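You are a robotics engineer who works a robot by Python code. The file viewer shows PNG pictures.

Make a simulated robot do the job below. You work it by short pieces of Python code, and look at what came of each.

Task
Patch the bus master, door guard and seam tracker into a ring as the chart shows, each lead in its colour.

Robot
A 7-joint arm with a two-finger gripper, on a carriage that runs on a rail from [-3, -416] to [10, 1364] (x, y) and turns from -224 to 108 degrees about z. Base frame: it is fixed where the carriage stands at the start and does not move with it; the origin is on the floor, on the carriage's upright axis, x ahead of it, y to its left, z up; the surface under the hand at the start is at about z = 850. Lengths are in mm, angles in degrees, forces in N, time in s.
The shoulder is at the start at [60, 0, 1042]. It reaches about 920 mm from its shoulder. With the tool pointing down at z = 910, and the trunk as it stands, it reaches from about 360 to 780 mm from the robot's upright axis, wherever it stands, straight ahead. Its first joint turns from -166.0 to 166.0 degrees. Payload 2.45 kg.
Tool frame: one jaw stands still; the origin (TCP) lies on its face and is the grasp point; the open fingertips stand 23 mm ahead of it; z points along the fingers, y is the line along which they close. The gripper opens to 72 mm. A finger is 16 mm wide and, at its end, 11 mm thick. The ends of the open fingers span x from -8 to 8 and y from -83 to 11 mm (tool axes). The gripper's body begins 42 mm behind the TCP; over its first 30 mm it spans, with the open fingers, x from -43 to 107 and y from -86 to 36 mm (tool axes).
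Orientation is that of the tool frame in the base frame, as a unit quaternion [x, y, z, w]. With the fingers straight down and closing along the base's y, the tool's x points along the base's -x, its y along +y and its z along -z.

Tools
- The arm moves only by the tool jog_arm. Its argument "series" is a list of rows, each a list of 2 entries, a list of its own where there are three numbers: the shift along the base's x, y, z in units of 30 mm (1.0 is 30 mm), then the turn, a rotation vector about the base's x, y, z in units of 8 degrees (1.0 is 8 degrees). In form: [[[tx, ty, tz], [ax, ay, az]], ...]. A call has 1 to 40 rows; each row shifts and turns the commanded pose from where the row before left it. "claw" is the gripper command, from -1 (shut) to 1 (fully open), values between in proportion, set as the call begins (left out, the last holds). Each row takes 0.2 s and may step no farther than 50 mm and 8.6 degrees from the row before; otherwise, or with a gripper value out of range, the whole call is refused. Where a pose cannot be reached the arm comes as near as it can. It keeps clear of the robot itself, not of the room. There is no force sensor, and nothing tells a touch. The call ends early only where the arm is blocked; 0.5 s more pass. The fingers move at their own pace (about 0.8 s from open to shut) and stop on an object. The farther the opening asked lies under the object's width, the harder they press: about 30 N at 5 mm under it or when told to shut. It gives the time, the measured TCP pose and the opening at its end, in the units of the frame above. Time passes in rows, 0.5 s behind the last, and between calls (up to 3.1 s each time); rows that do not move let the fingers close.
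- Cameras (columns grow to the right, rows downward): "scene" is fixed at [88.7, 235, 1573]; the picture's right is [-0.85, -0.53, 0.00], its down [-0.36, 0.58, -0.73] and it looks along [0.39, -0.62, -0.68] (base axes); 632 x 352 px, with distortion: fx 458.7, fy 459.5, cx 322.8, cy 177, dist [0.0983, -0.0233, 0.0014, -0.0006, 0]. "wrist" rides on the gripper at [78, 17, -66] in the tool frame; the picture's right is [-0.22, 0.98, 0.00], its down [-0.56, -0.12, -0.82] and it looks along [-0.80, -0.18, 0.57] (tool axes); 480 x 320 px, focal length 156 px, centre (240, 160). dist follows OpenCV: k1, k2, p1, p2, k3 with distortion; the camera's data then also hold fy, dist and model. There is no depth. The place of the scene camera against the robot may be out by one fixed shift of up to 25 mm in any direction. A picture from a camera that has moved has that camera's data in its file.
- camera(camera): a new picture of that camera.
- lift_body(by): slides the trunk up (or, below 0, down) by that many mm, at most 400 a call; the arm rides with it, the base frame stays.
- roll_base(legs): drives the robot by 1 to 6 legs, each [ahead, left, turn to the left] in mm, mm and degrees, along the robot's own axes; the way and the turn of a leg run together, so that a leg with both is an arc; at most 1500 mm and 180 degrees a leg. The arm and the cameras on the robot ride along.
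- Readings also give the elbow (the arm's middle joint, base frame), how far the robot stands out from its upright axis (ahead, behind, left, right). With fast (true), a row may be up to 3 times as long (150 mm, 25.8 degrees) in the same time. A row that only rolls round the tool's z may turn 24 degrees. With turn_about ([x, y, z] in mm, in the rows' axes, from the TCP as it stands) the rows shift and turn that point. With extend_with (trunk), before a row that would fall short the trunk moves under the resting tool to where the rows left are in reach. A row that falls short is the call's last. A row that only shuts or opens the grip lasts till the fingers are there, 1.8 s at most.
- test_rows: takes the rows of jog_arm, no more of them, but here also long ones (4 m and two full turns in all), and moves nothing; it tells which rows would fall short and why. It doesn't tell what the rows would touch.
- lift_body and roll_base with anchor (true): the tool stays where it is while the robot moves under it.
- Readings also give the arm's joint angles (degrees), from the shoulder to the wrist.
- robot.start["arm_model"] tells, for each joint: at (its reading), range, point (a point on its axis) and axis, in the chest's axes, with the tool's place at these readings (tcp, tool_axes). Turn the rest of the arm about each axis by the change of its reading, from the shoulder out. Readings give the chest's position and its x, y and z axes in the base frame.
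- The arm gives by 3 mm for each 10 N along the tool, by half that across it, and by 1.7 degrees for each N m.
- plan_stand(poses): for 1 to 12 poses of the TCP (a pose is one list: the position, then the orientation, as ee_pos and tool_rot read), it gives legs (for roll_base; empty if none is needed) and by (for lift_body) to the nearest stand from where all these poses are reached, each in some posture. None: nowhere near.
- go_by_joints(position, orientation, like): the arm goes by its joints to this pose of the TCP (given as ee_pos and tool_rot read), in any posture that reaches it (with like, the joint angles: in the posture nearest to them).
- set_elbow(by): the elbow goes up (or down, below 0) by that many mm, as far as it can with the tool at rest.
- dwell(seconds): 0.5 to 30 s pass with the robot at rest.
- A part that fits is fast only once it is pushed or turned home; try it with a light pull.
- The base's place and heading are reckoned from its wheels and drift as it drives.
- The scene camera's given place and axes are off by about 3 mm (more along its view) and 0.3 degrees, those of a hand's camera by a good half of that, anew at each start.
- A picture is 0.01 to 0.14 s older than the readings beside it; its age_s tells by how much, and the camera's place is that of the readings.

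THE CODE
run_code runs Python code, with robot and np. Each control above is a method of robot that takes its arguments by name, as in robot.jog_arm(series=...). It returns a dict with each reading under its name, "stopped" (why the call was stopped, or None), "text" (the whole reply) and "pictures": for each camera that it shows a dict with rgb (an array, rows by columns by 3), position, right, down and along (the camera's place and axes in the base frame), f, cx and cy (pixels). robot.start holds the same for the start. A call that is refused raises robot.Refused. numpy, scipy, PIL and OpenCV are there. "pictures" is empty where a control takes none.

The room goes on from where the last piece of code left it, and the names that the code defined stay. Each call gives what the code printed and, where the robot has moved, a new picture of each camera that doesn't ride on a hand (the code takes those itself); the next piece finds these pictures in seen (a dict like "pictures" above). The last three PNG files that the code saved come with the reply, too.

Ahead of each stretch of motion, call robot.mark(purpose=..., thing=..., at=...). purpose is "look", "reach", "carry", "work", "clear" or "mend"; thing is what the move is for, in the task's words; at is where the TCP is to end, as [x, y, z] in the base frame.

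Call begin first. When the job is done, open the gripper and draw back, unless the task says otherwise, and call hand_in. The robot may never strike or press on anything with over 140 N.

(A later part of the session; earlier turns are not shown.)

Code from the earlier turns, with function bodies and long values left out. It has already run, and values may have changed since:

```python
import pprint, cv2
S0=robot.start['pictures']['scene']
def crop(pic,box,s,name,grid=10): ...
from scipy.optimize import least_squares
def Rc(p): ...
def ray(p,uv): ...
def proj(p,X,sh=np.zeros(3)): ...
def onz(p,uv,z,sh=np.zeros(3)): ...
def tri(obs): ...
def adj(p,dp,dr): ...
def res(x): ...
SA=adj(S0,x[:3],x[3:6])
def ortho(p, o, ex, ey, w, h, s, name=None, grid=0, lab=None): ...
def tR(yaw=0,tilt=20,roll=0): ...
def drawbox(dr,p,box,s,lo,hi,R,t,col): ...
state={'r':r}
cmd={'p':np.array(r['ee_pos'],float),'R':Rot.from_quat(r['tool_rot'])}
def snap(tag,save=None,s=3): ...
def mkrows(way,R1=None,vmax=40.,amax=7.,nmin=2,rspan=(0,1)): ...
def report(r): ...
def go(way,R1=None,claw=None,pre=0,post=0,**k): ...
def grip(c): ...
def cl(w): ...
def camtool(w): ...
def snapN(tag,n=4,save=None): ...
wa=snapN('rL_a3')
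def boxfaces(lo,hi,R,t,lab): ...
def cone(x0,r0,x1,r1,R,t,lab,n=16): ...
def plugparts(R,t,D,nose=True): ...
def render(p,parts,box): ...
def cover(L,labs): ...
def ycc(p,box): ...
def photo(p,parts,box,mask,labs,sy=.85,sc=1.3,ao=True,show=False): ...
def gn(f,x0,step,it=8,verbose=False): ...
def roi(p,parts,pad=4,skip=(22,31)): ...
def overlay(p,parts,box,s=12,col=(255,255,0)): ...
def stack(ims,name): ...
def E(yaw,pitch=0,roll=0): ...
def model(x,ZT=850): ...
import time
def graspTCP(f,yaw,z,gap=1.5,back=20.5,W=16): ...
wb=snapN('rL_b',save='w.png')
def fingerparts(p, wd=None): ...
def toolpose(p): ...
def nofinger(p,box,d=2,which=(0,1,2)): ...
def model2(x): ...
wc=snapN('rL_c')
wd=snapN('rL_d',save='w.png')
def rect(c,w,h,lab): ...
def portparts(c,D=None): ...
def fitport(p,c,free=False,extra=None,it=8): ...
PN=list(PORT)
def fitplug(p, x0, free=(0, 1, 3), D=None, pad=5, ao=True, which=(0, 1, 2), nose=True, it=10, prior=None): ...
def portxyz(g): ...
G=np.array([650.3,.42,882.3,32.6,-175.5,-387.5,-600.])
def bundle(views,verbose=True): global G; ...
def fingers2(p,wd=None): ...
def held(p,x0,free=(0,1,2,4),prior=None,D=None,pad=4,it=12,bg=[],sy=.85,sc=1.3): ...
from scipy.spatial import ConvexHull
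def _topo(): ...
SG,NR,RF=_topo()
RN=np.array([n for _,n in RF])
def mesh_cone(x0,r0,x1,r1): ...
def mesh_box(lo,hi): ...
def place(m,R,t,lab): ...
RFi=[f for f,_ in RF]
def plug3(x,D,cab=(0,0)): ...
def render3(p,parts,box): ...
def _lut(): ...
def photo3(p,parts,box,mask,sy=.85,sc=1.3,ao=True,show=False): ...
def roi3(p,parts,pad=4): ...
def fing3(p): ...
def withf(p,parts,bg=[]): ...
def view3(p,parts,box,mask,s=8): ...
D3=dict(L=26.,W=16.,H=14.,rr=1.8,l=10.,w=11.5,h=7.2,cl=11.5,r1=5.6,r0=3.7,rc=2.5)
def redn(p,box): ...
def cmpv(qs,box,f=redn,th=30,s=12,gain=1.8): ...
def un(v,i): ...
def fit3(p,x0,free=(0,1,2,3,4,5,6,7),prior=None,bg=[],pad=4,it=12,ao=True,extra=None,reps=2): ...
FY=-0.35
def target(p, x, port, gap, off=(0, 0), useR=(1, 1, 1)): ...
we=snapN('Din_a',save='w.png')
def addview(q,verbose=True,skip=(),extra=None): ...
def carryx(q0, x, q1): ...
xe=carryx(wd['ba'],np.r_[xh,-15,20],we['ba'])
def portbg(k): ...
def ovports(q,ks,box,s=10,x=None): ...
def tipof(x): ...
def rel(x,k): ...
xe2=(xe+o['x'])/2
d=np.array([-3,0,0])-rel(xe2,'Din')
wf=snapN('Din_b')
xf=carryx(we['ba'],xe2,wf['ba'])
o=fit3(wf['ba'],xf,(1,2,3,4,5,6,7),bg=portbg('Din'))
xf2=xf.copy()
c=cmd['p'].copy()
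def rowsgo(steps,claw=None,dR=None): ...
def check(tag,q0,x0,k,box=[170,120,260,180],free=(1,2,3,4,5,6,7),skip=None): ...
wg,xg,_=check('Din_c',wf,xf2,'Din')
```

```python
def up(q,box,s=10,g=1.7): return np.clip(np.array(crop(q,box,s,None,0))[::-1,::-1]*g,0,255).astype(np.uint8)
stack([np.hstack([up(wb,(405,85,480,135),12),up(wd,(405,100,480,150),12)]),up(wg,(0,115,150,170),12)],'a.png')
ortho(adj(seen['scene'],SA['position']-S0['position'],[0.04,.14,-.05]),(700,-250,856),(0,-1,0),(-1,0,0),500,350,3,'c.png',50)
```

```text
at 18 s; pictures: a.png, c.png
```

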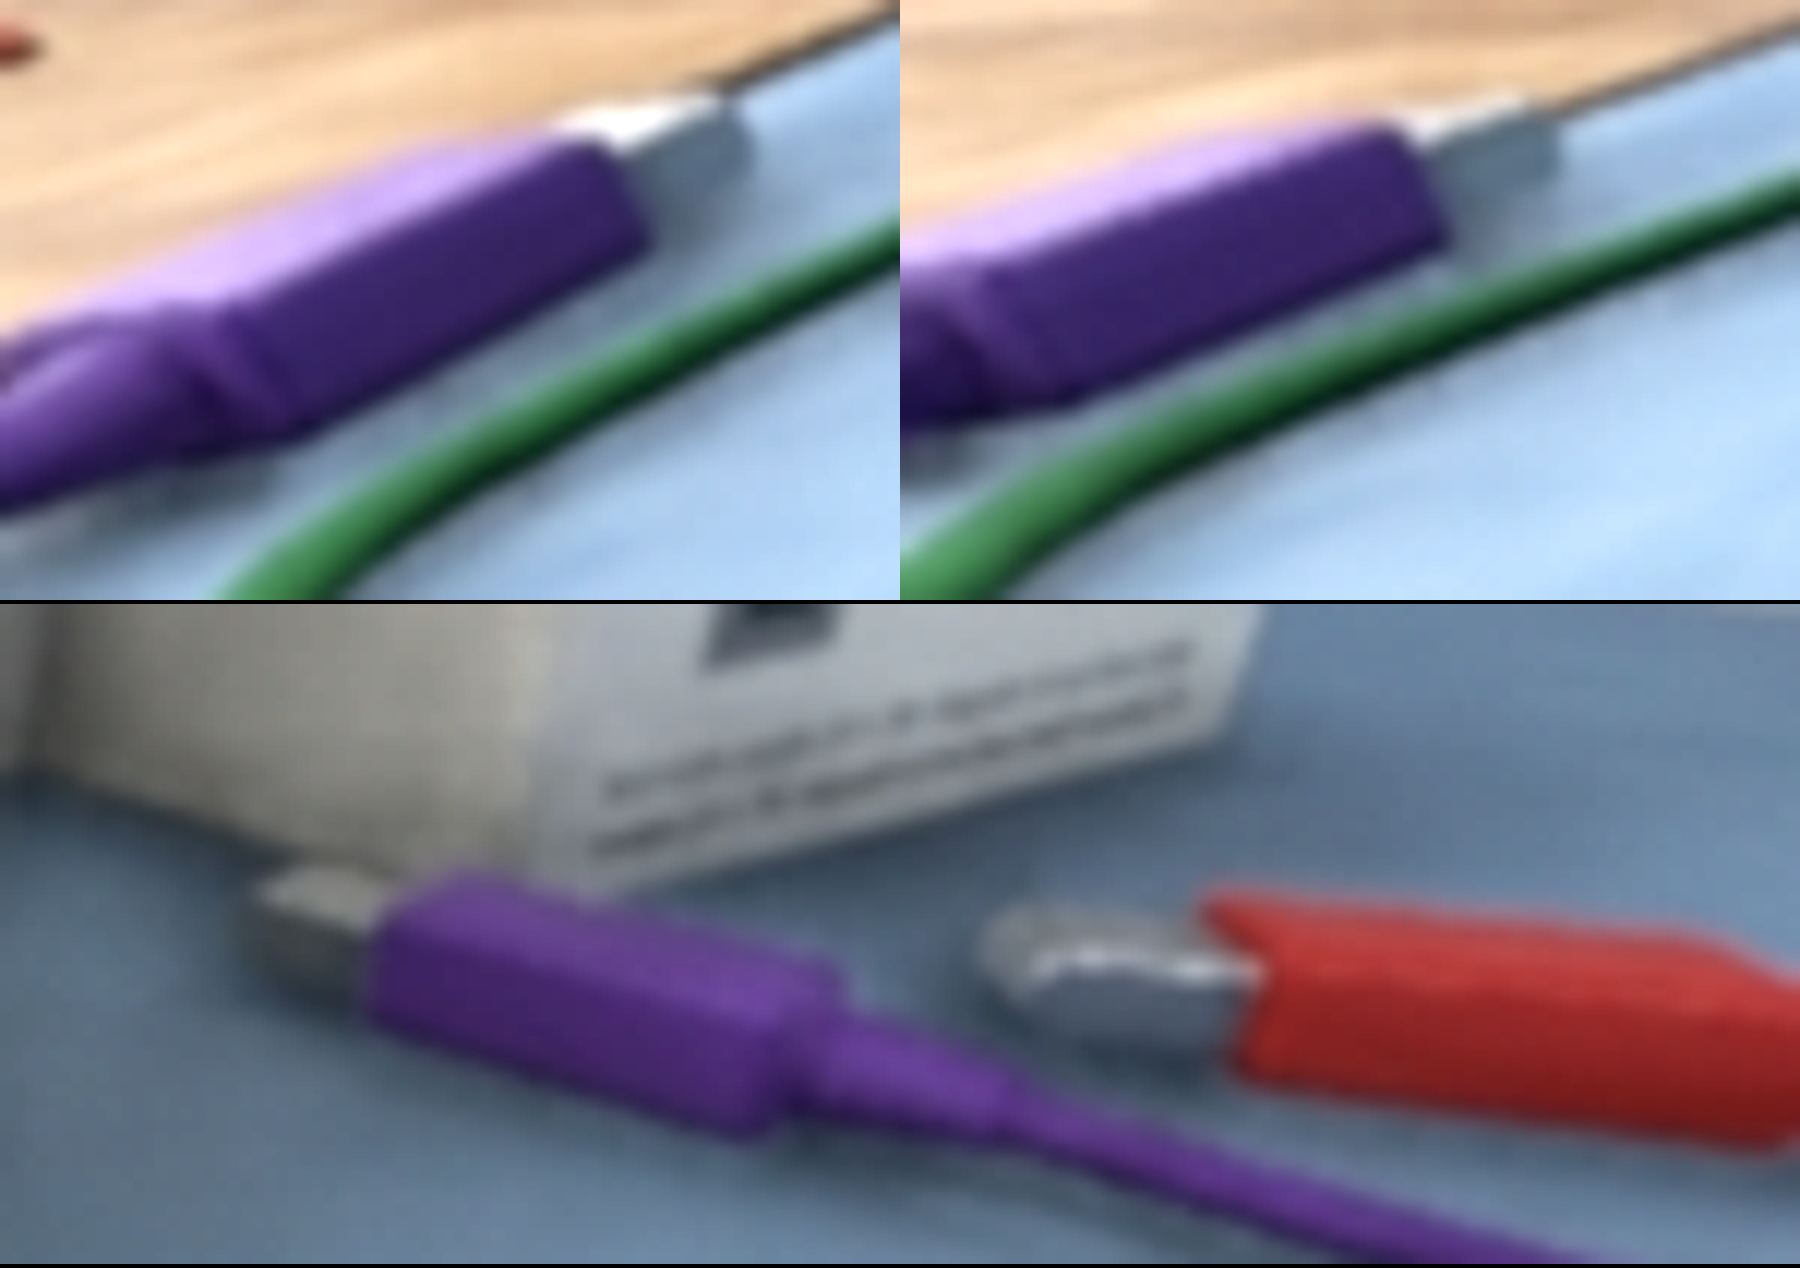

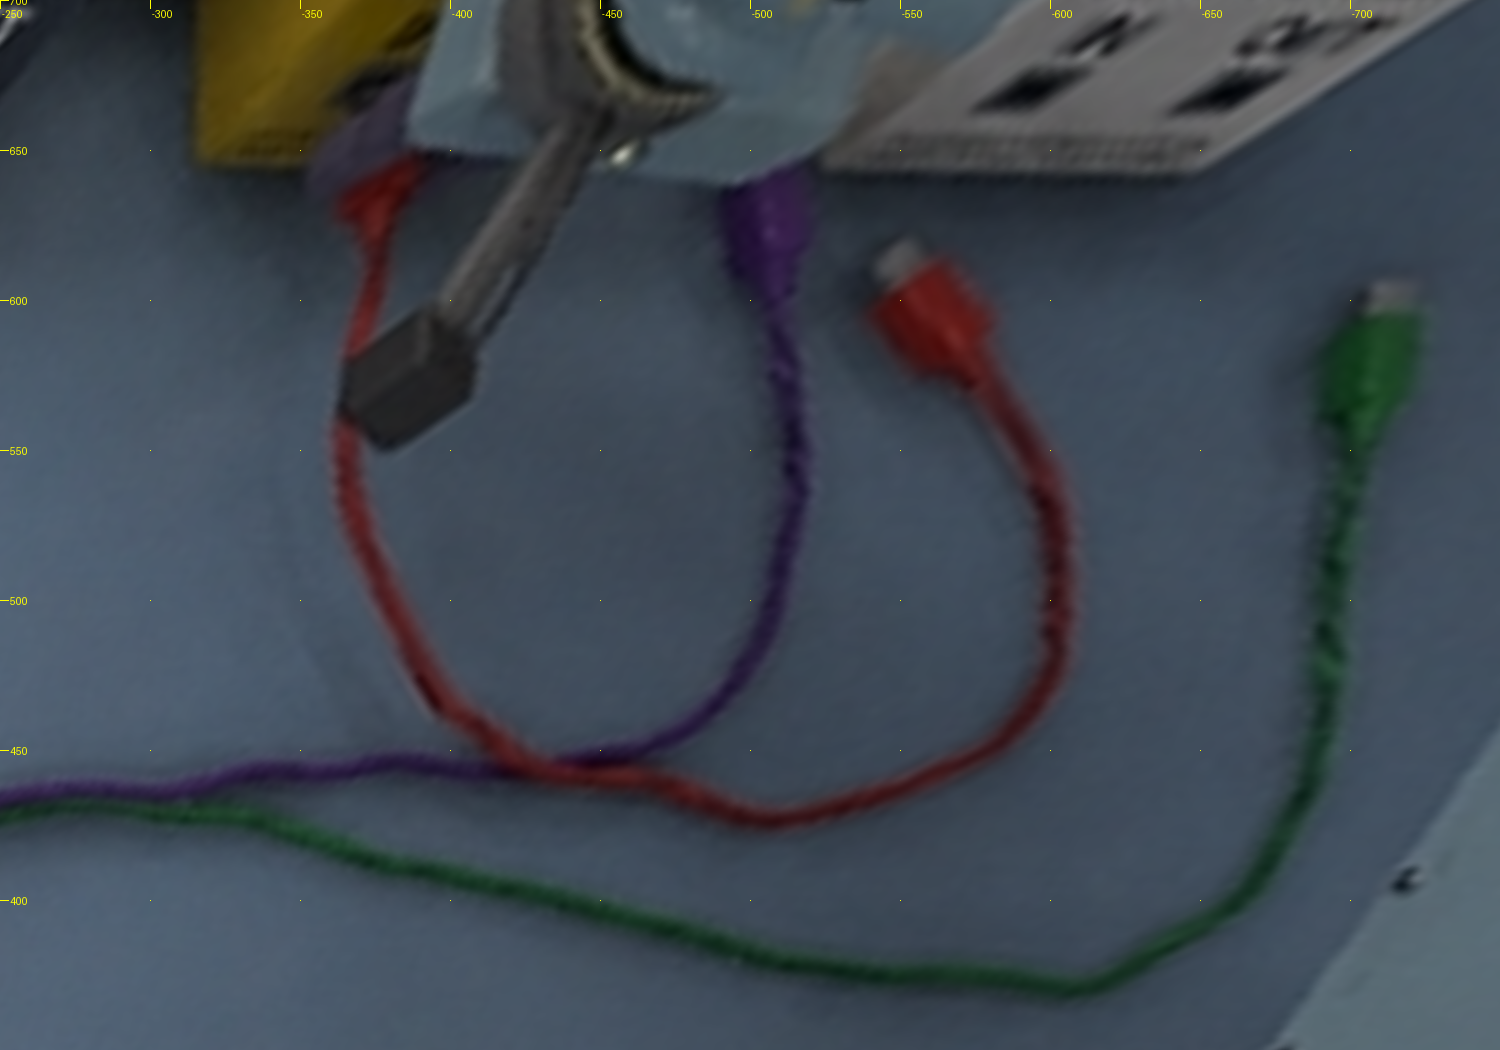

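```python
def plug3(x,D,cab=(0,0)):
    R=E(*x[3:6]);t=np.array(x[:3]);rr=D['rr'];h=np.array([D['L'],D['W'],D['H']])/2;dz=D.get('dz',0)
    body=(SG*(h-rr)+NR*rr-[h[0],0,0],RFi,RN);e=-D['L']-D['cl']
    return [place(mesh_box((0,-D['w']/2,dz-D['h']/2),(D['l'],D['w']/2,dz+D['h']/2)),R,t,1),place(body,R,t,10),place(mesh_cone(e,D['r0'],-D['L'],D['r1']),R,t,150),
            place(mesh_cone(-20,D['rc'],0,D['rc']),R*E(*cab),t+R.apply([e,0,0]),175)]
def projview(q,x,s=10):
    P=plug3(x,D3);b,m=roi3(q,P,4);return view3(q,P,b,m,s)[:,:2*s*(b[2]-b[0])]
ims=[];FX={}
for nm,q,x0 in(('pR',wg,[644,-505,855.9,3,0,0]),('pR',we,[644,-505,855.9,3,0,0]),('pL',wb,[550,-4,855.9,7,0,0]),('pL',wa,[550,-4,855.9,7,0,0]),('rR',wf,[606,-557,855.9,31,0,0])):
    o=fit3(q['ba'],x0,(0,1,3),ao=False,reps=3);print(nm,q['tag'],o['x'],o['rms']);ims.append(projview(q['ba'],o['x'],8))
stack(ims,'a.png')
```

```text
pR Din_c [ 639.022 -501.777  855.9     10.799    0.       0.       0.       0.   ] 3.6618300620236384
pR Din_a [ 637.957 -501.149  855.9     13.655    0.       0.       0.       0.   ] 3.694178557842514
pL rL_b [543.294  -8.595 855.9     6.495   0.      0.      0.      0.   ] 5.560011854913785
pL rL_a3 [545.307  -6.251 855.9     5.982   0.      0.      0.      0.   ] 9.590479389843642
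rR Din_b [ 606.092 -553.342  855.9     35.779    0.       0.       0.       0.   ] 4.321730329216121
at 18 s; pictures: a.png
```

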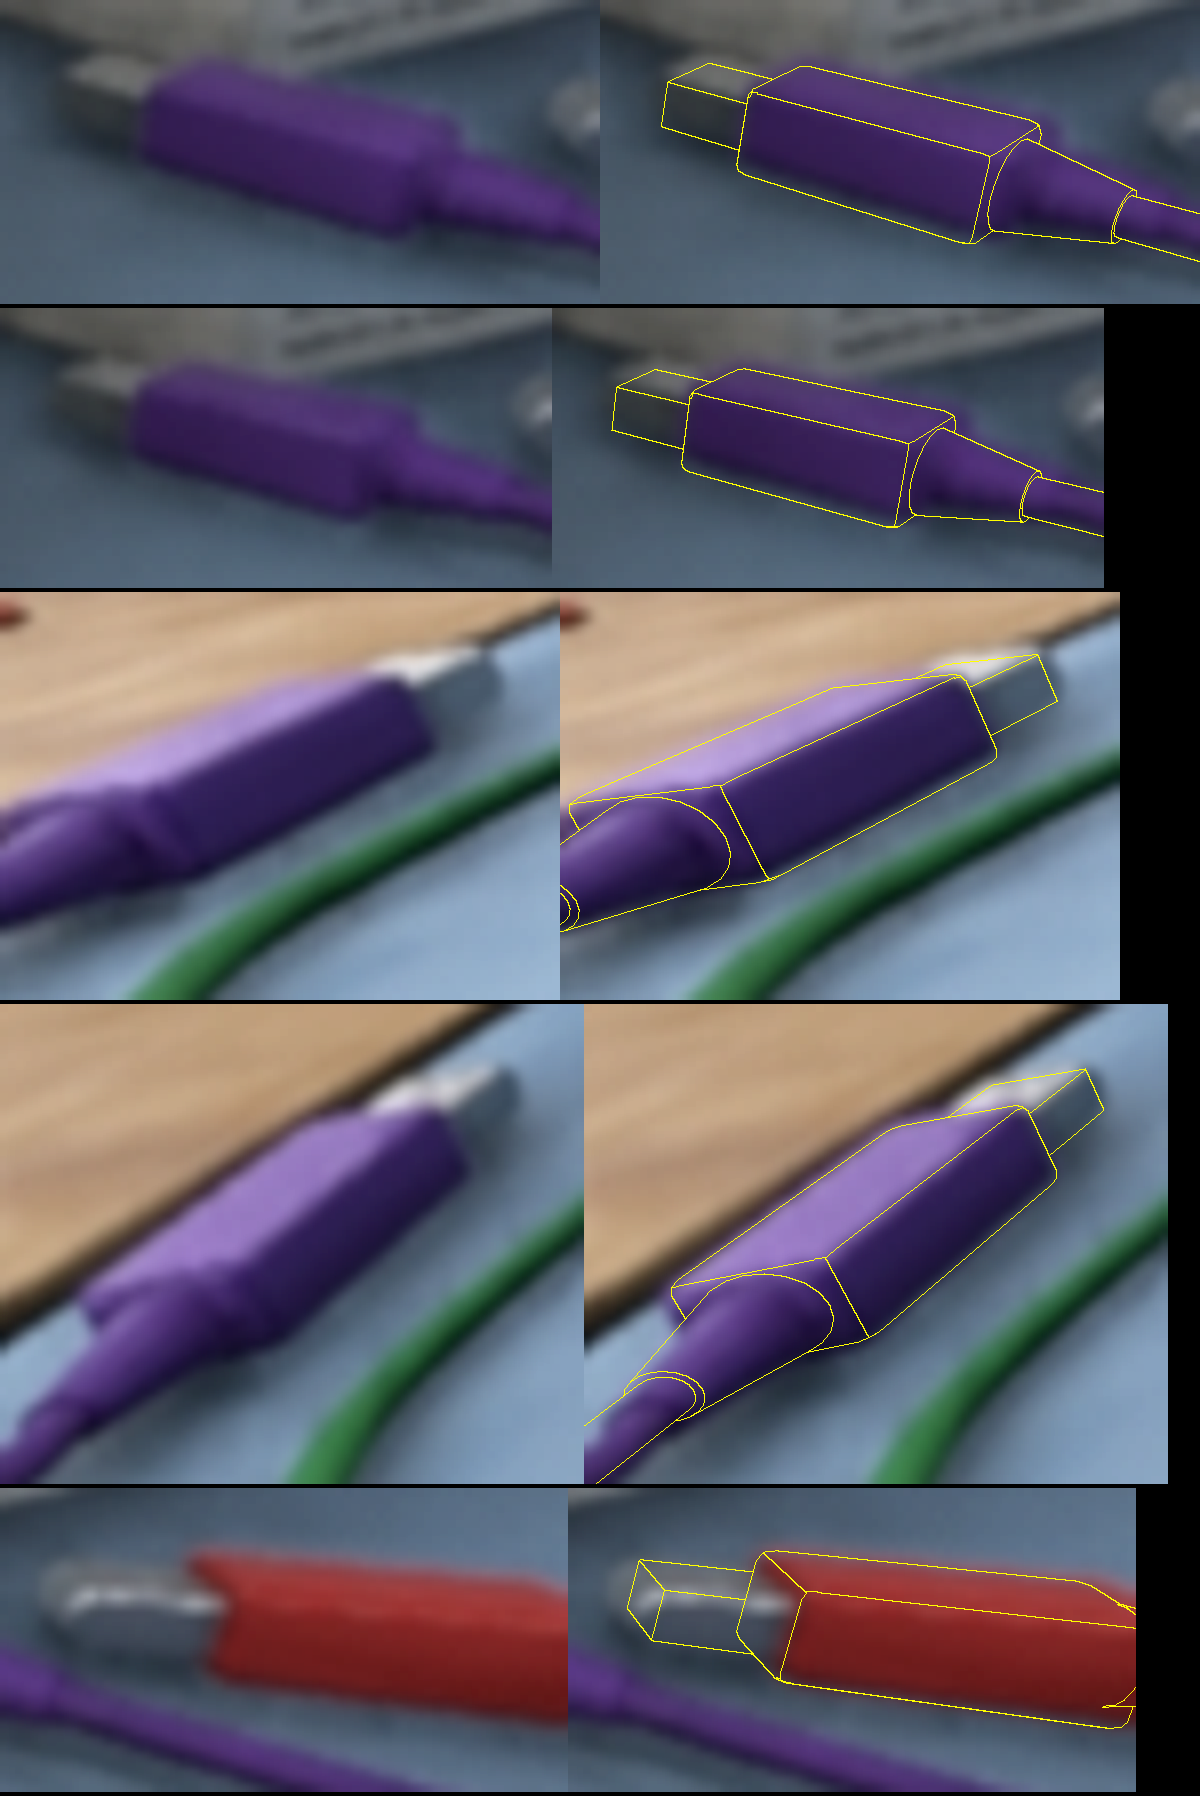

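```python
def gnb(fs,deps,x0,step,it=10,tmax=50):
    # block Gauss-Newton: fs[i](x) depends on x[deps[i]]
    x=np.array(x0,float);step=np.array(step,float);n=len(x);lam=1e-3;t0=time.time()
    R=[f(x) for f in fs];cost=lambda R:sum(r@r for r in R)
    for i in range(it):
        H=np.zeros((n,n));g=np.zeros(n)
        for f,dp,r in zip(fs,deps,R):
            dp=list(dp);J=[]
            for j in dp:
                s=np.zeros(n);s[j]=step[j];J.append((f(x+s)-f(x-s))/2)
            J=np.array(J);H[np.ix_(dp,dp)]+=J@J.T;g[dp]+=J@r
        ok=False
        for k in range(4):
            dx=-np.linalg.solve(H+lam*np.diag(np.diag(H))+1e-9*np.eye(n),g)
            for m in(1.6,1.):
                R2=[f(x+m*dx*step) for f in fs]
                if cost(R2)<cost(R):x=x+m*dx*step;R=R2;ok=True;break
            if ok:lam=max(lam/3,1e-4);break
            lam*=10
        if not ok or np.abs(dx).max()<.03 or time.time()-t0>tmax:break
    return x,[round(float(np.sqrt(np.mean(r**2))),2) for r in R],i
kk=['L','W','H','l','w','h','dz','cl','r1','r0','rr']
D4=dict(D3,L=28.,W=16.5,H=12.,l=11.5,w=11.6,h=7.,dz=0.,cl=13.,r1=5.,r0=3.3,rr=1.3,rc=2.5)
OB=[(0,wa),(0,wb),(0,wc),(1,wa),(1,wb),(1,wc),(2,wa),(2,wc),(2,we),(2,wg)]
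nd=len(kk)
v=np.r_[[D4[k] for k in kk],855.,514.5,-225,12.4,548,-4,6,643,-504,4,np.zeros(3*len(OB))]
def mk(v,i):
    j,q=OB[i];D=dict(D4);D.update(zip(kk,v[:nd]));a=v[nd+1+3*j:nd+4+3*j];dd=v[nd+10+3*i:nd+13+3*i]
    return plug3(np.r_[np.r_[a[:2],v[nd]]+dd,a[2],0,0],D,(3,-5))
def runfit(v,tmax=25):
    global BM
    BM=[]
    for i,(j,q) in enumerate(OB):
        b,m=roi3(q['ba'],mk(v,i),3 if j else 4);BM.append((b,m&nofinger(q['ba'],b,1,(0,))))
    wt=[1,1,1,.5,.7,.7,1,1,1.3,1.3]
    fs=[(lambda v,i=i:wt[i]*photo3(OB[i][1]['ba'],mk(v,i),*BM[i])) for i in range(len(OB))]+[lambda v:np.r_[(v[:nd]-[D4[k] for k in kk])*6,v[nd+10:]*50]]
    deps=[list(range(nd+1))+list(range(nd+1+3*j,nd+4+3*j))+list(range(nd+10+3*i,nd+13+3*i)) for i,(j,q) in enumerate(OB)]+[range(len(v))]
    v,rms,it=gnb(fs,deps,v,[.4]*nd+[.3]+[.4,.4,1]*3+[.3]*(3*len(OB)),tmax=tmax)
    print(dict(zip(kk,v[:nd].round(2).tolist())),'z',v[nd],v[nd+1:nd+10],'\n',v[nd+10:],rms,it);return v
v=runfit(v)
v=runfit(v)
def showall(v):
    ims=[view3(OB[i][1]['ba'],mk(v,i),*BM[i],6) for i in range(len(OB))]
    stack(ims[:5],'a.png');stack(ims[5:],'b.png')
showall(v)
```

```text
{'L': 29.41, 'W': 17.02, 'H': 13.48, 'l': 10.78, 'w': 11.97, 'h': 10.22, 'dz': -1.88, 'cl': 11.39, 'r1': 7.31, 'r0': 3.14, 'rr': 2.74} z 855.3385786478007 [ 516.215 -224.857   11.951  546.636   -4.835    7.735  642.165 -506.356   10.123] 
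 [-0.01   0.105 -0.172  0.098  0.095 -0.126 -0.022 -0.259 -0.02  -0.08   0.105  0.703 -0.127 -0.12  -0.154  0.02  -0.186 -0.01  -0.038 -0.014  0.029
 -0.043 -0.031  0.154  0.015 -0.02  -0.08   0.126  0.194 -0.156] [2.32, 2.65, 3.38, 3.2, 3.07, 2.8, 2.04, 2.35, 3.04, 2.93, 8.82] 7
{'L': 29.82, 'W': 17.12, 'H': 13.45, 'l': 10.4, 'w': 12.21, 'h': 9.9, 'dz': -1.55, 'cl': 10.24, 'r1': 7.14, 'r0': 3.49, 'rr': 2.8} z 855.1492478815037 [ 517.145 -224.843   11.942  547.458   -4.122    7.56   642.469 -506.485   14.412] 
 [-0.084  0.117 -0.432  0.013  0.145 -0.27  -0.006 -0.262 -0.058 -0.112  0.153  0.532 -0.151 -0.036 -0.26   0.038 -0.091 -0.04   0.037 -0.027  0.133
  0.028 -0.011  0.357 -0.041 -0.037  0.092  0.089  0.182 -0.013] [2.12, 2.53, 2.99, 3.41, 2.97, 2.74, 2.36, 2.24, 3.31, 3.28, 9.46] 7
at 18 s; pictures: a.png, b.png
```

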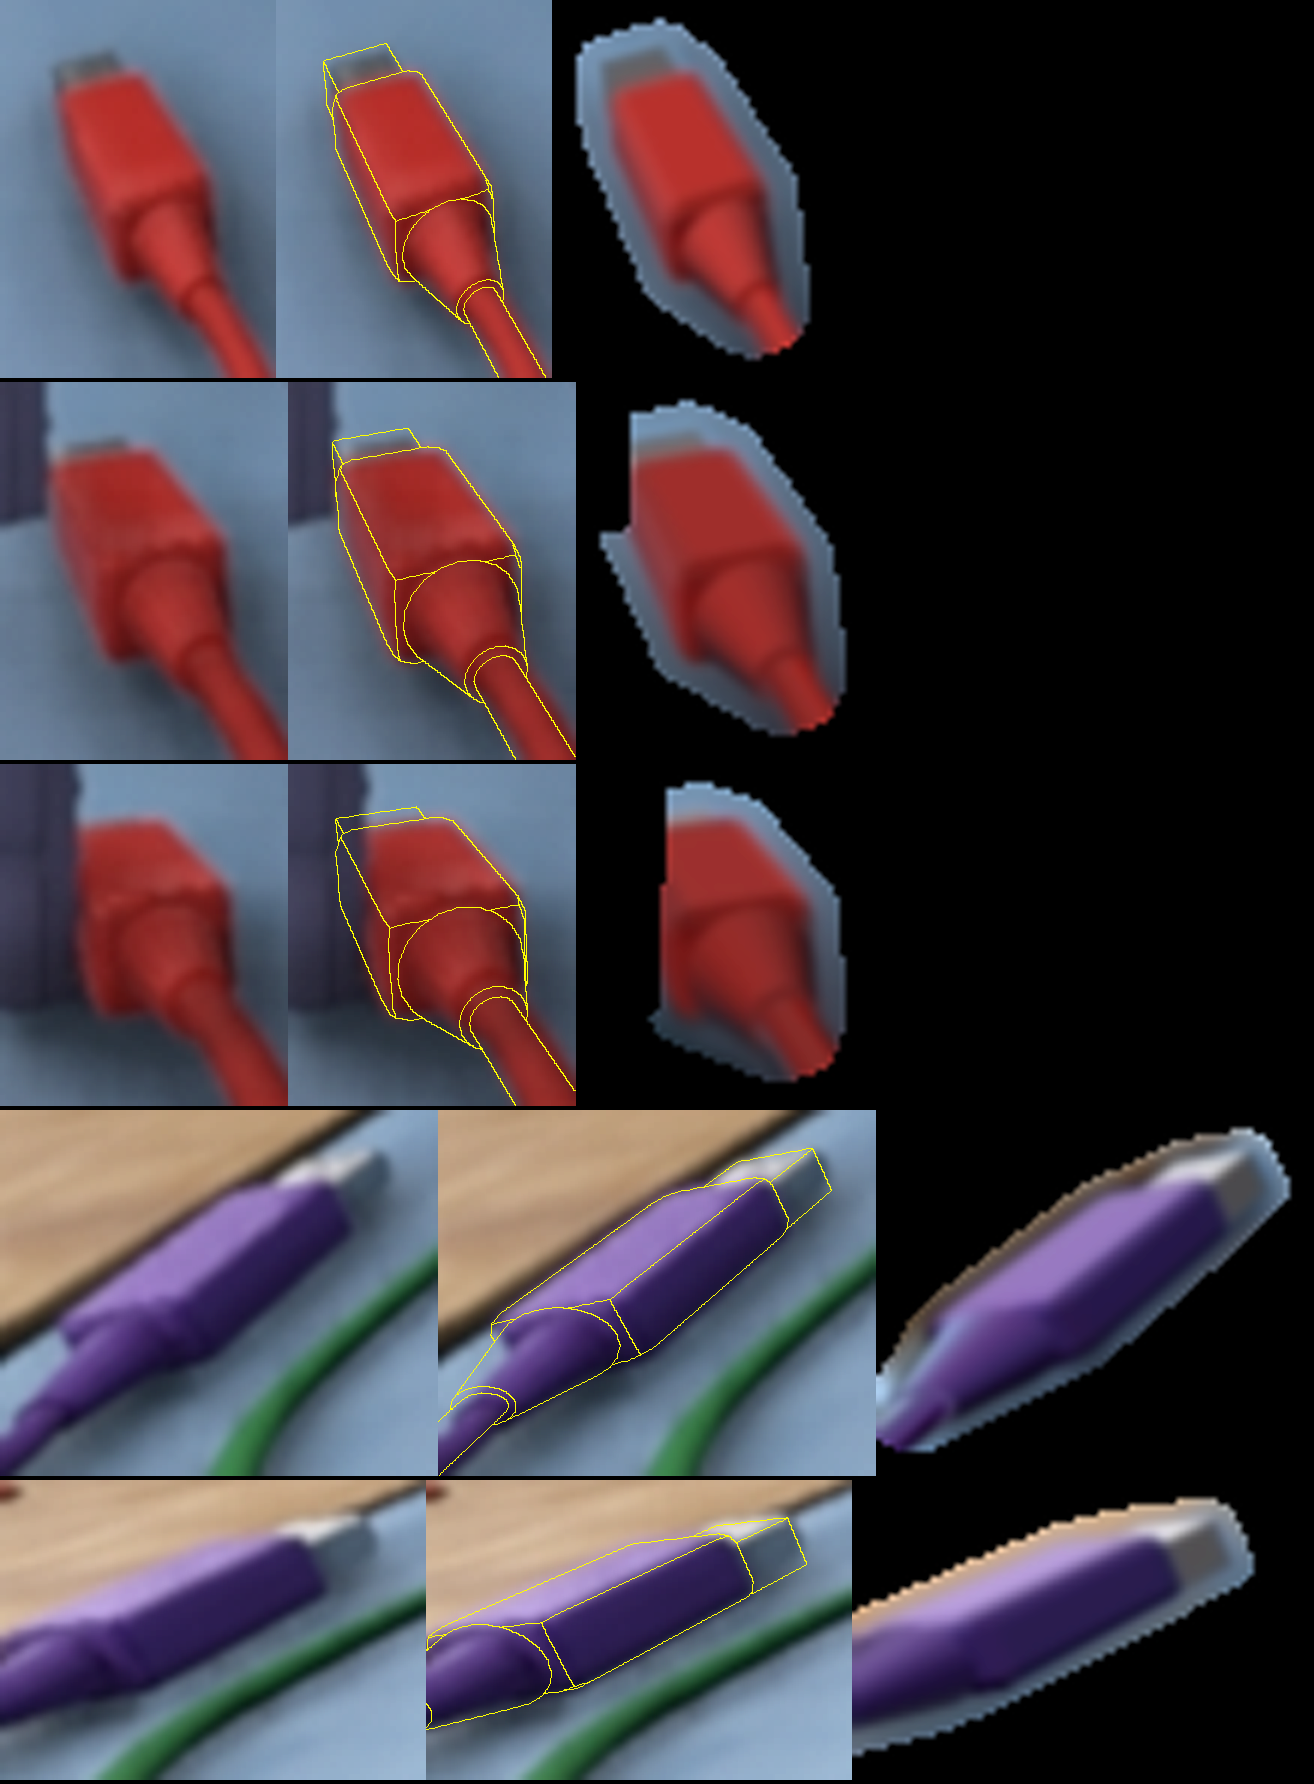

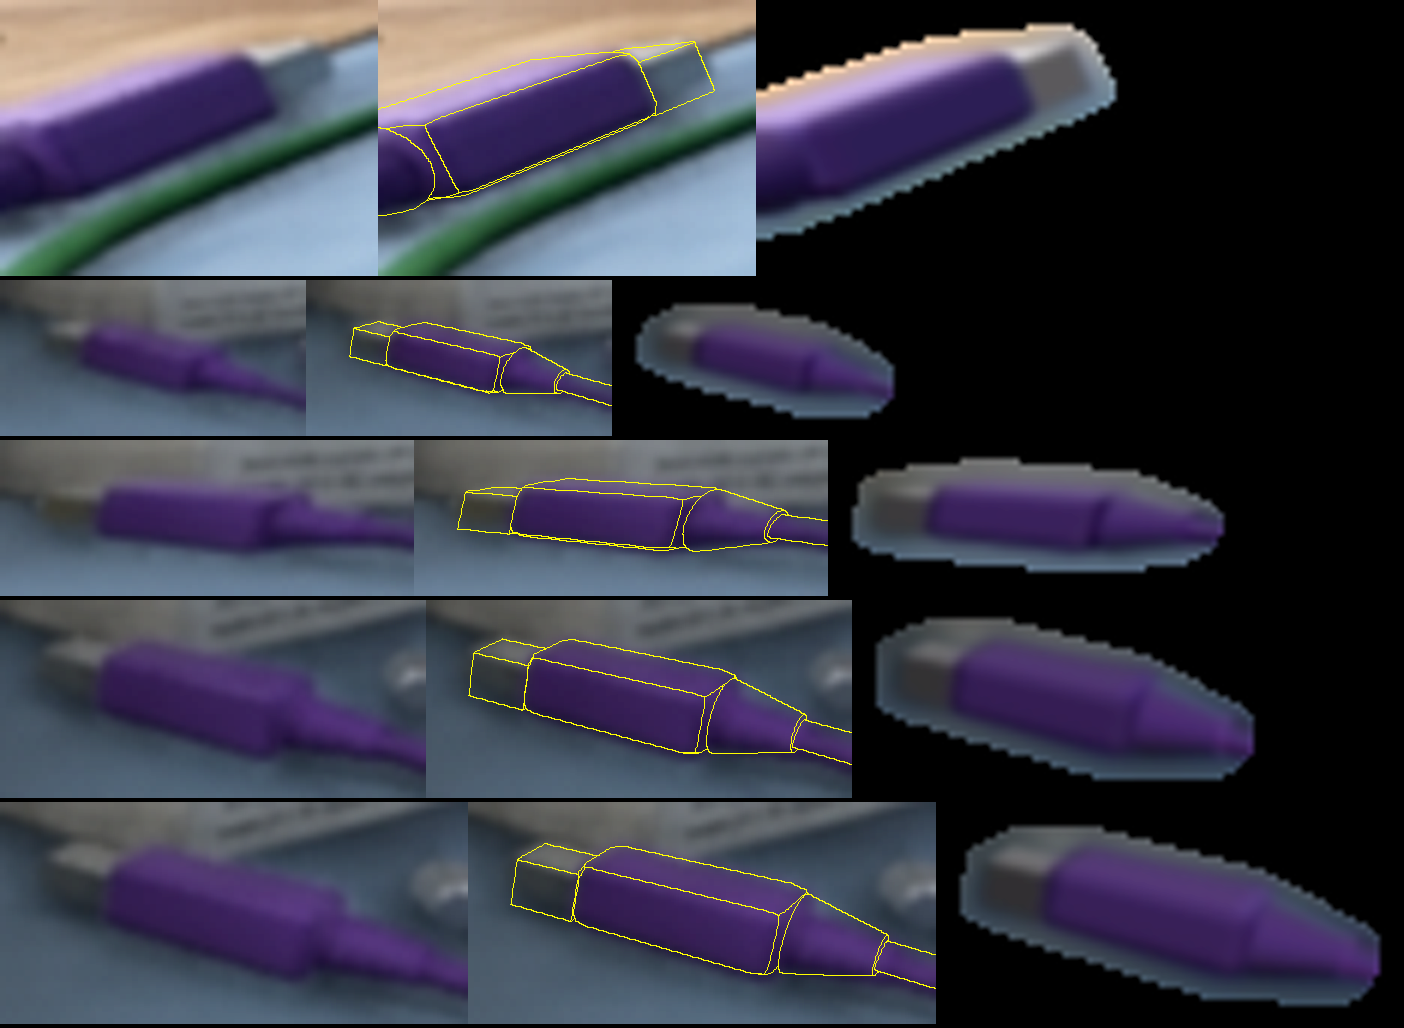

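```python
from scipy.ndimage import map_coordinates
def pness(q,col):
    I=q['rgb'].astype(np.float32);R,Gc,B=I[...,0],I[...,1],I[...,2]
    return {'r':R-Gc,'p':0.55*R+0.45*B-Gc,'g':Gc-0.5*R-0.5*B}[col]
def hulls(q,x,D):
    R=E(*x[3:6]).as_matrix();t=np.array(x[:3]);rr=D['rr'];h=np.array([D['L'],D['W'],D['H']])/2;e=-D['L']-D['cl']
    out=[]
    for V in(SG*(h-rr)+NR*rr-[h[0],0,0],mesh_cone(e,D['r0'],-D['L'],D['r1'])[0]):
        U=proj(q,V@R.T+t);out.append(U[ConvexHull(U).vertices])
    return out
def sdist(P,Hh):
    A=Hh;B=np.roll(Hh,-1,0);d=B-A;ln=np.linalg.norm(d,axis=1)+1e-9;n=np.c_[d[:,1],-d[:,0]]/ln[:,None]
    return ((P[:,None]-A[None])*n[None]).sum(2).max(1)
def edges(q,x,D,col,rng=2.5,minc=4.,hide=True):
    Hs=hulls(q,x,D);I=pness(q,col);P=[];N=[];K=[]
    R=E(*x[3:6]);e=-D['L']-D['cl']
    Uc=proj(q,R.apply(mesh_cone(e-25,D['r0']+4,e+1.5,D['r0']+.8)[0])+x[:3]);Uc=Uc[ConvexHull(Uc).vertices]
    for k,Hh in enumerate(Hs):
        d=np.roll(Hh,-1,0)-Hh;ln=np.linalg.norm(d,axis=1);c=np.r_[0,np.cumsum(ln)];s=np.arange(.3,c[-1],1.);i=np.searchsorted(c,s)-1
        p=Hh[i]+d[i]*((s-c[i])/ln[i])[:,None];n=np.c_[d[i,1],-d[i,0]]/ln[i][:,None]
        ok=(sdist(p,Hs[1-k])>1.5)&(sdist(p,Uc)>0)&(p[:,0]>4)&(p[:,0]<q['rgb'].shape[1]-5)&(p[:,1]>4)&(p[:,1]<q['rgb'].shape[0]-5)
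        if hide and 'w' in q:
            t,Rq=toolpose(q);Uf=proj(q,Rq.apply(mesh_box((-8,0,-42),(8,12,23))[0])+t);ok&=sdist(p,Uf[ConvexHull(Uf).vertices])>2.
        P+=list(p[ok]);N+=list(n[ok]);K+=[k]*ok.sum()
    P=np.array(P);N=np.array(N);K=np.array(K);T=np.c_[-N[:,1],N[:,0]];s=np.arange(-rng-1,rng+1.01,.1)
    pr=0
    for a in(-.7,0,.7):
        X=P[:,None]+s[None,:,None]*N[:,None]+a*T[:,None];pr=pr+map_coordinates(I,[X[...,1],X[...,0]],order=3,mode='nearest')/3
    g=(pr[:,:-20]-pr[:,20:])/2;sm=s[10:-10];j=g.argmax(1);gm=g.max(1)
    wgt=np.clip(g-.6*gm[:,None],0,None);off=(wgt*sm).sum(1)/(wgt.sum(1)+1e-9)
    ok=(gm>minc)&(j>0)&(j<len(sm)-1)
    return (P+off[:,None]*N)[ok],K[ok]
def eres(q,x,D,Ed):
    Hs=hulls(q,x,D);P,K=Ed;return np.where(K==0,sdist(P,Hs[0]),sdist(P,Hs[1]))
def eview(q,x,D,Ed,s=10,g=1.5):
    P=plug3(x,D);b,m=roi3(q,P,4);im=np.ascontiguousarray(np.clip(np.array(crop(q,tuple(map(int,b)),s,None,0))*g,0,255).astype(np.uint8))
    U=proj(q,P[0][0]);f=lambda U:np.round((U-b[:2]+.5)*s).astype(np.int32)
    for Hh in hulls(q,x,D):cv2.polylines(im,[f(Hh)],True,(255,255,0),1)
    cv2.polylines(im,[f(U[ConvexHull(U).vertices])],True,(0,255,255),1)
    for p in f(Ed[0]):cv2.circle(im,tuple(map(int,p)),2,(255,255,255),-1)
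    return im[::-1,::-1]
def tile(ims,name,W=1800):
    rows=[];cur=[];w=0
    for i in ims:
        if w+i.shape[1]>W and cur:rows.append(cur);cur=[];w=0
        cur.append(i);w+=i.shape[1]+4
    rows.append(cur)
    stack([np.hstack([np.pad(i,((0,max(a.shape[0] for a in r)-i.shape[0]),(0,4),(0,0))) for i in r]) for r in rows],name)
OB=[(0,wa),(0,wb),(0,wc),(1,wa),(1,wb),(1,wc),(2,wa),(2,wb),(2,wc),(2,we),(2,wf),(2,wg),(3,wa),(3,wb),(3,wc),(4,we)];COL='rppgr'
kk=['L','W','H','cl','r1','r0','rr'];nd=len(kk);D4.update(h=7,dz=0,l=12)
v=np.r_[[D4[k] for k in kk],855.,516,-225,12.4,547,-4,7,643,-505,5,676,-54,-6,606,-555,33,np.zeros(3*len(OB))]
def mk(v,i):
    j,q=OB[i];D=dict(D4);D.update(zip(kk,v[:nd]));a=v[nd+1+3*j:nd+4+3*j];dd=v[nd+16+3*i:nd+19+3*i]
    return q['ba'],np.r_[np.r_[a[:2],v[nd]]+dd,a[2],0,0],D
for rep in range(5):
    ED=[edges(*mk(v,i),COL[OB[i][0]],rng=4 if rep<2 else 2) for i in range(len(OB))]
    fs=[(lambda v,i=i:(lambda r:r/np.sqrt(1+(r/.7)**2))(eres(*mk(v,i),ED[i]))/.5) for i in range(len(OB))]+[lambda v:np.r_[(v[:nd]-[D4[k] for k in kk])/1.,v[nd+16:]/.2]]
    deps=[list(range(nd+1))+list(range(nd+1+3*j,nd+4+3*j))+list(range(nd+16+3*i,nd+19+3*i)) for i,(j,q) in enumerate(OB)]+[range(len(v))]
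    v,rms,it=gnb(fs,deps,v,np.ones(len(v))*.05,it=6)
print(dict(zip(kk,v[:nd].round(2).tolist())),'z',v[nd],v[nd+1:nd+16].reshape(-1,3),'\n',v[nd+16:],rms,it)
tile([eview(*mk(v,i),ED[i],8) for i in range(len(OB))],'a.png')
```

```text
{'L': 28.77, 'W': 16.15, 'H': 12.95, 'cl': 12.91, 'r1': 5.01, 'r0': 2.73, 'rr': 1.89} z 855.7763484527833 [[ 515.957 -224.905   10.986]
 [ 546.196   -4.746    9.282]
 [ 641.318 -505.54    11.346]
 [ 672.829  -53.258    3.636]
 [ 605.615 -553.905   38.883]] 
 [-0.106  0.023 -0.145  0.011  0.174 -0.137  0.095 -0.198  0.036  0.053  0.055  0.302 -0.075  0.032 -0.056  0.021 -0.087 -0.182 -0.005 -0.041  0.035
 -0.002 -0.045  0.034  0.034  0.007 -0.084 -0.043 -0.041  0.024  0.009  0.053  0.008  0.007  0.068 -0.016 -0.006 -0.028 -0.079 -0.019  0.031 -0.049
  0.024 -0.003  0.07  -0.     0.     0.241] [0.52, 0.56, 0.71, 0.46, 0.41, 0.44, 0.44, 0.48, 0.45, 0.28, 0.3, 0.29, 0.64, 0.55, 0.58, 0.37, 0.46] 5
at 18 s; pictures: a.png
```

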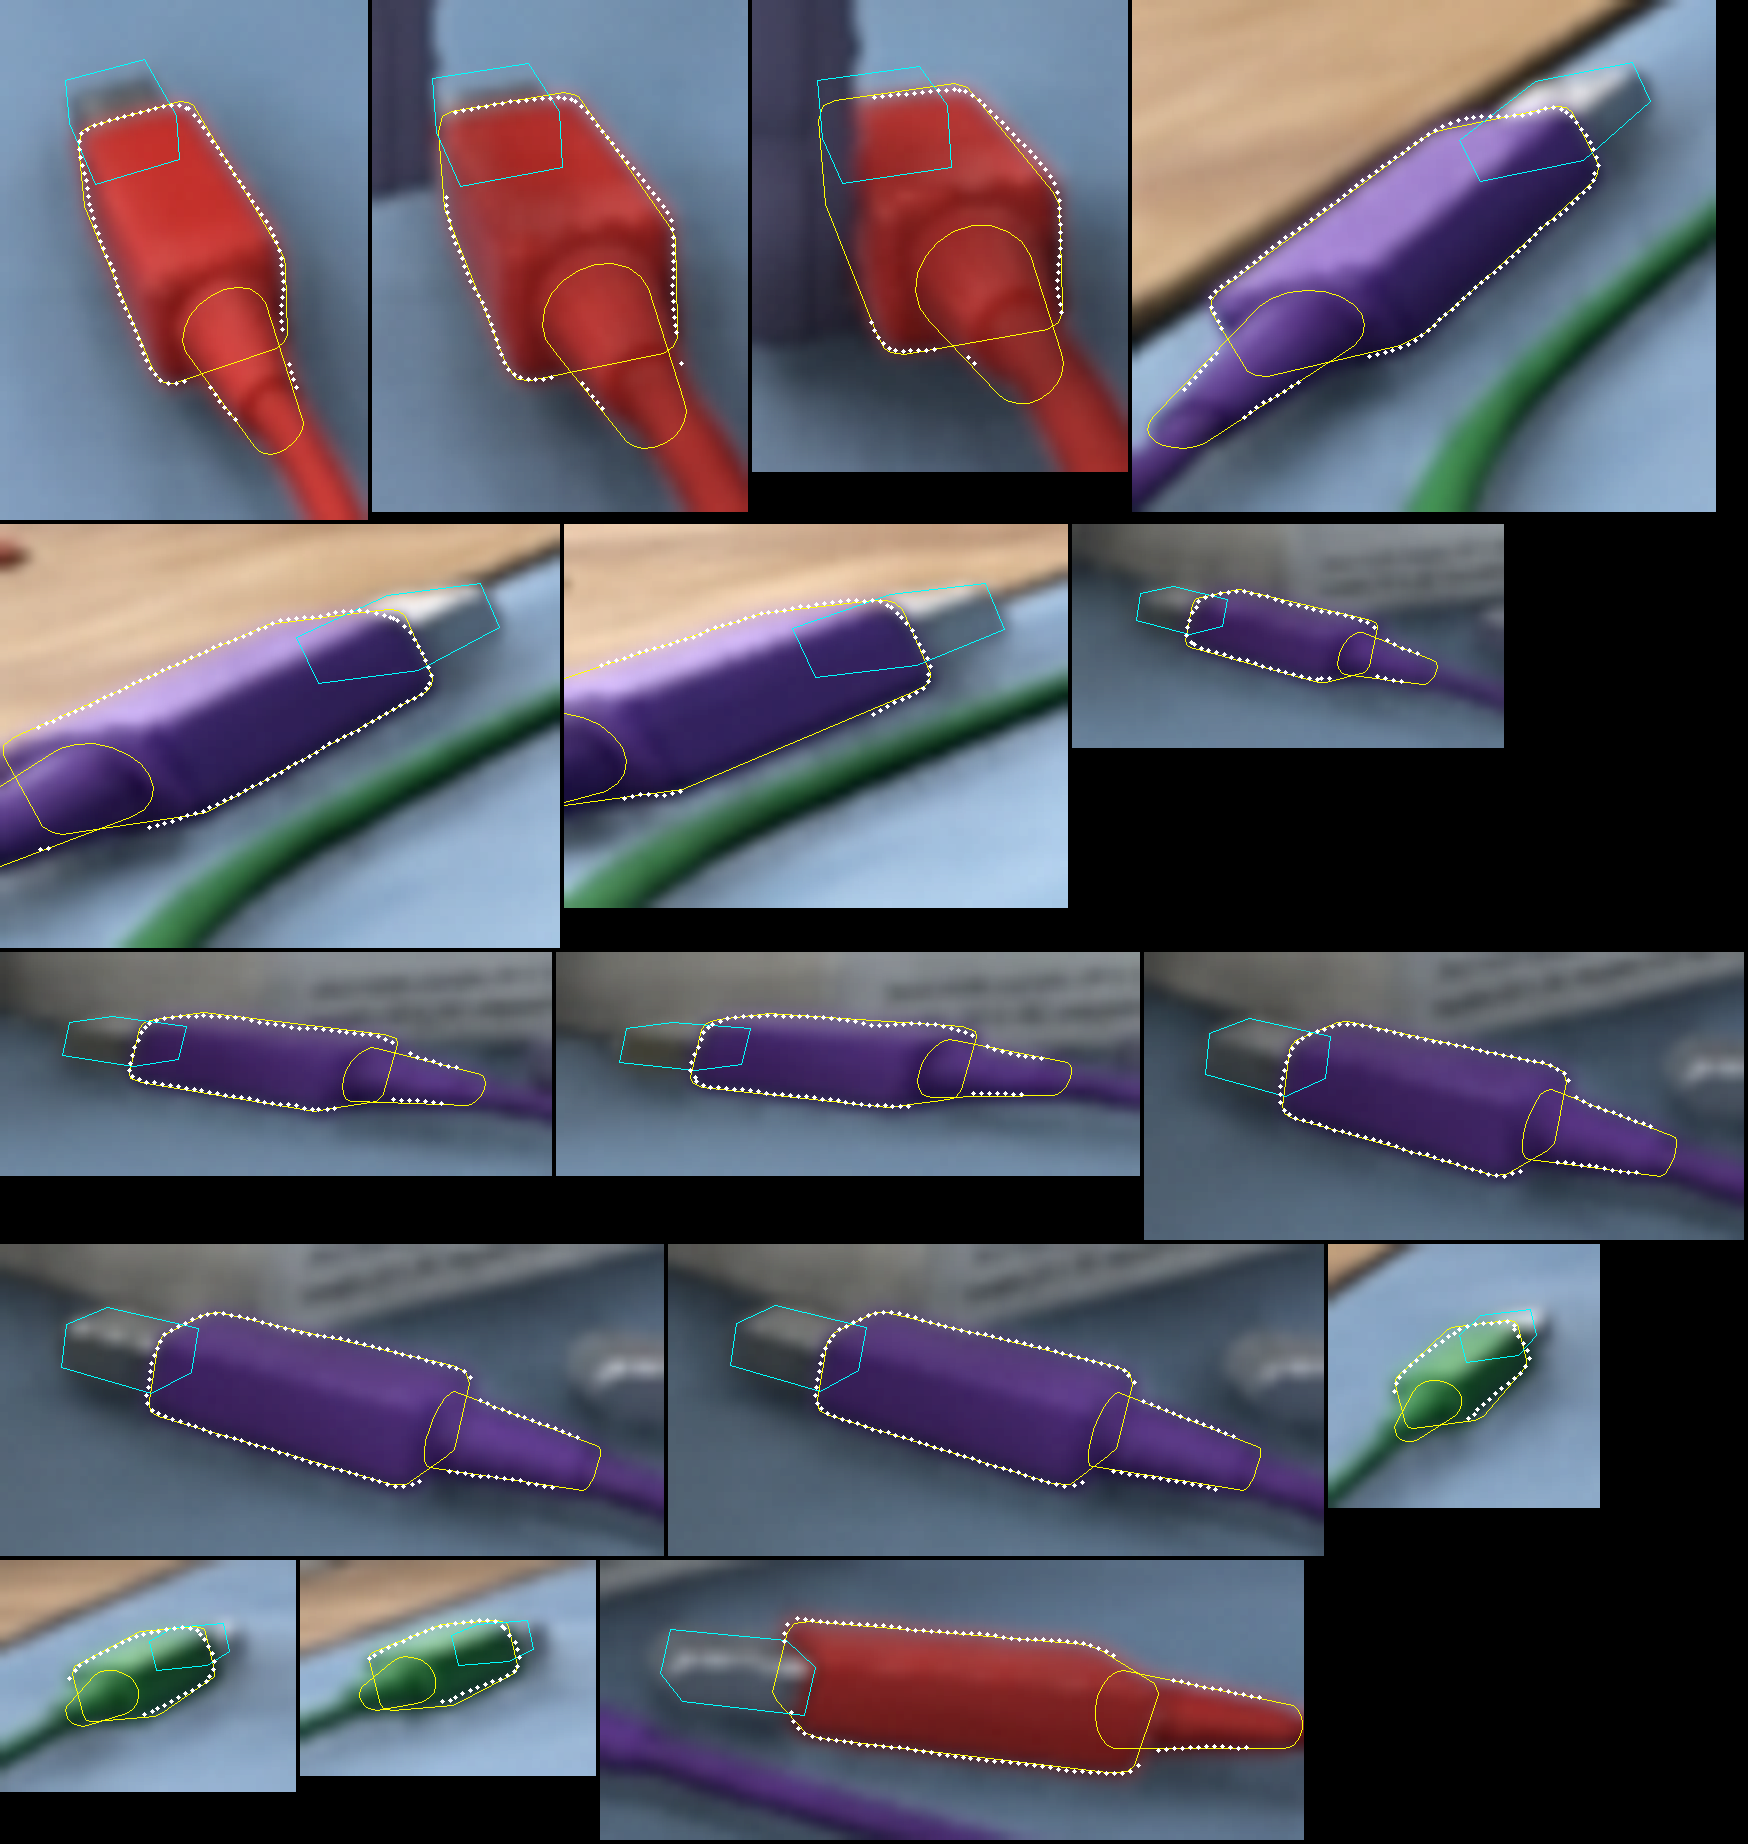

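```python
_ang=np.radians([0,30,60,90]);_S=np.array([(sy,sz,sy*np.cos(a),sz*np.sin(a)) for sy in(-1,1) for sz in(-1,1) for a in _ang])
def sect(x,W,H,r): return np.c_[np.full(16,x),_S[:,0]*(W/2-r)+_S[:,2]*r,_S[:,1]*(H/2-r)+_S[:,3]*r]
def bodyV(D):
    L,W,H,r=D['L'],D['W'],D['H'],D['rr']
    return np.vstack([sect(-L,W-2*D['sb'],H-2*D['sb'],r),sect(-L+D['cb'],W,H,r),sect(-D['cf'],W,H,r),sect(0,W-2*D['sf'],H-2*D['sf'],r)])
def hulls(q,x,D):
    R=E(*x[3:6]).as_matrix();t=np.array(x[:3]);e=-D['L']-D['cl'];out=[]
    for V in(bodyV(D),mesh_cone(e,D['r0'],-D['L'],D['r1'])[0]):
        U=proj(q,V@R.T+t);out.append(U[ConvexHull(U).vertices])
    return out
D4.update(L=28.8,W=16.2,H=12.8,cl=11.,r1=5.,r0=3.2,rr=1.5,sb=1.,cb=2.,sf=.5,cf=1.)
kk=['L','W','H','r1','r0','rr','sb','cb','sf','cf'];nd=len(kk)
v=np.r_[[D4[k] for k in kk],855.7,516,-225,12,546.2,-4.7,8,641.3,-505.5,9,673,-53.3,-2,605.6,-554,35,np.zeros(3*len(OB))]
for rep in range(5):
    ED=[edges(*mk(v,i),COL[OB[i][0]],rng=2.5 if rep<1 else 1.8) for i in range(len(OB))]
    fs=[(lambda v,i=i:(lambda r:r/np.sqrt(1+(r/.7)**2))(eres(*mk(v,i),ED[i]))/.5) for i in range(len(OB))]+[lambda v:np.r_[(v[:nd]-[D4[k] for k in kk])/1.,v[nd+16:]/.2]]
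    deps=[list(range(nd+1))+list(range(nd+1+3*j,nd+4+3*j))+list(range(nd+16+3*i,nd+19+3*i)) for i,(j,q) in enumerate(OB)]+[range(len(v))]
    v,rms,it=gnb(fs,deps,v,np.ones(len(v))*.05,it=6)
print(dict(zip(kk,v[:nd].round(2).tolist())),'z',v[nd],v[nd+1:nd+16].reshape(-1,3),'\n',rms,it)
D5=dict(D4);D5.update(zip(kk,map(float,v[:nd])));ZP=v[nd];D3['l']=12.
def efit(q,x0,col,sig=(3,3,3,5,3,3),D=None,rng=2.5,reps=4,extra=None):
    D=D5 if D is None else D;x0=np.array(x0[:6],float);x=x0.copy()
    for rep in range(reps):
        Ed=edges(q,x,D,col,rng=rng if rep<2 else 1.8)
        o=least_squares(lambda x:np.r_[(lambda r:r/np.sqrt(1+(r/.7)**2))(eres(q,x,D,Ed))/.5,(x-x0)/np.array(sig),[] if extra is None else extra(x)],x,diff_step=None,x_scale=1.)
        x=o.x
    sd=np.sqrt(np.diag(np.linalg.inv(o.jac.T@o.jac)))
    return dict(x=x,sd=sd,rms=np.sqrt(np.mean(eres(q,x,D,Ed)**2)),n=len(Ed[0]),im=eview(q,x,D,Ed))
ims=[]
for q in(wa,wb,wc):
    o=efit(q['ba'],[516,-225,ZP,12,0,0],'r',sig=(3,3,.2,5,3,3));print(q['tag'],o['x'],o['sd'],o['rms']);ims.append(o['im'])
o=efit(wd['ba'],[515,-223,ZP,17,0,0],'r',sig=(3,3,.2,5,3,3));print('wd',o['x'],o['sd'],o['rms']);ims.append(o['im']);xd=o['x']
for q in(we,wf,wg):
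    x=carryx(wd['ba'],xd,q['ba']);o=efit(q['ba'],x,'r',sig=(.3,3,3,5,3,3));print(q['tag'],x,rel(x,'Din'),'\n   ',o['x'],rel(o['x'],'Din'),o['rms']);ims.append(o['im'])
tile(ims,'a.png')
```

```text
{'L': 28.73, 'W': 15.89, 'H': 12.74, 'r1': 5.06, 'r0': 3.04, 'rr': 1.51, 'sb': 0.7, 'cb': 1.78, 'sf': 0.97, 'cf': 2.08} z 855.698861747495 [[ 516.061 -224.918   10.834]
 [ 546.417   -4.563    9.138]
 [ 641.482 -506.015   11.117]
 [ 673.553  -53.323    2.249]
 [ 605.844 -554.436   38.363]] 
 [0.45, 0.48, 0.62, 0.46, 0.43, 0.44, 0.45, 0.44, 0.4, 0.25, 0.25, 0.25, 0.61, 0.54, 0.59, 0.38, 0.43] 2
rL_a3 [ 515.646 -225.007  855.689   10.001    1.296   -0.475] [0.363 0.149 0.194 0.512 1.118 1.187] 0.2649553390874459
rL_b [ 515.577 -224.561  855.741   11.072    1.186    0.31 ] [0.429 0.155 0.182 0.463 0.767 1.041] 0.2523175386311417
rL_c [ 515.453 -225.52   855.751    9.913    1.598    1.271] [0.612 0.294 0.176 0.757 0.884 1.251] 0.3142625873090885
wd [ 515.053 -223.852  855.807   14.708    1.095    0.51 ] [0.729 0.295 0.182 0.755 1.089 1.439] 0.47960631065051446
Din_a [ 621.417 -355.282  882.13    -3.626    1.26     0.51 ] [-15.267  -2.039  -1.234] 
    [ 621.222 -355.279  882.258   -2.854    1.345   -0.915] [-15.455  -1.875  -1.124] 0.3274032859223321
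Din_b [ 636.479 -356.562  882.393   -3.737    1.427    0.548] [-0.201 -3.25  -1.006] 
    [ 636.276 -356.473  882.681   -2.703    1.136   -1.449] [-0.392 -2.946 -0.657] 0.32368537353290694
Din_c [ 637.228 -355.545  883.183   -4.499    2.403    0.518] [ 0.525 -2.387 -0.42 ] 
    [ 637.01  -355.675  883.409   -4.264    1.72    -0.862] [ 0.317 -2.47  -0.051] 0.2896274690838322
at 18 s; pictures: a.png
```

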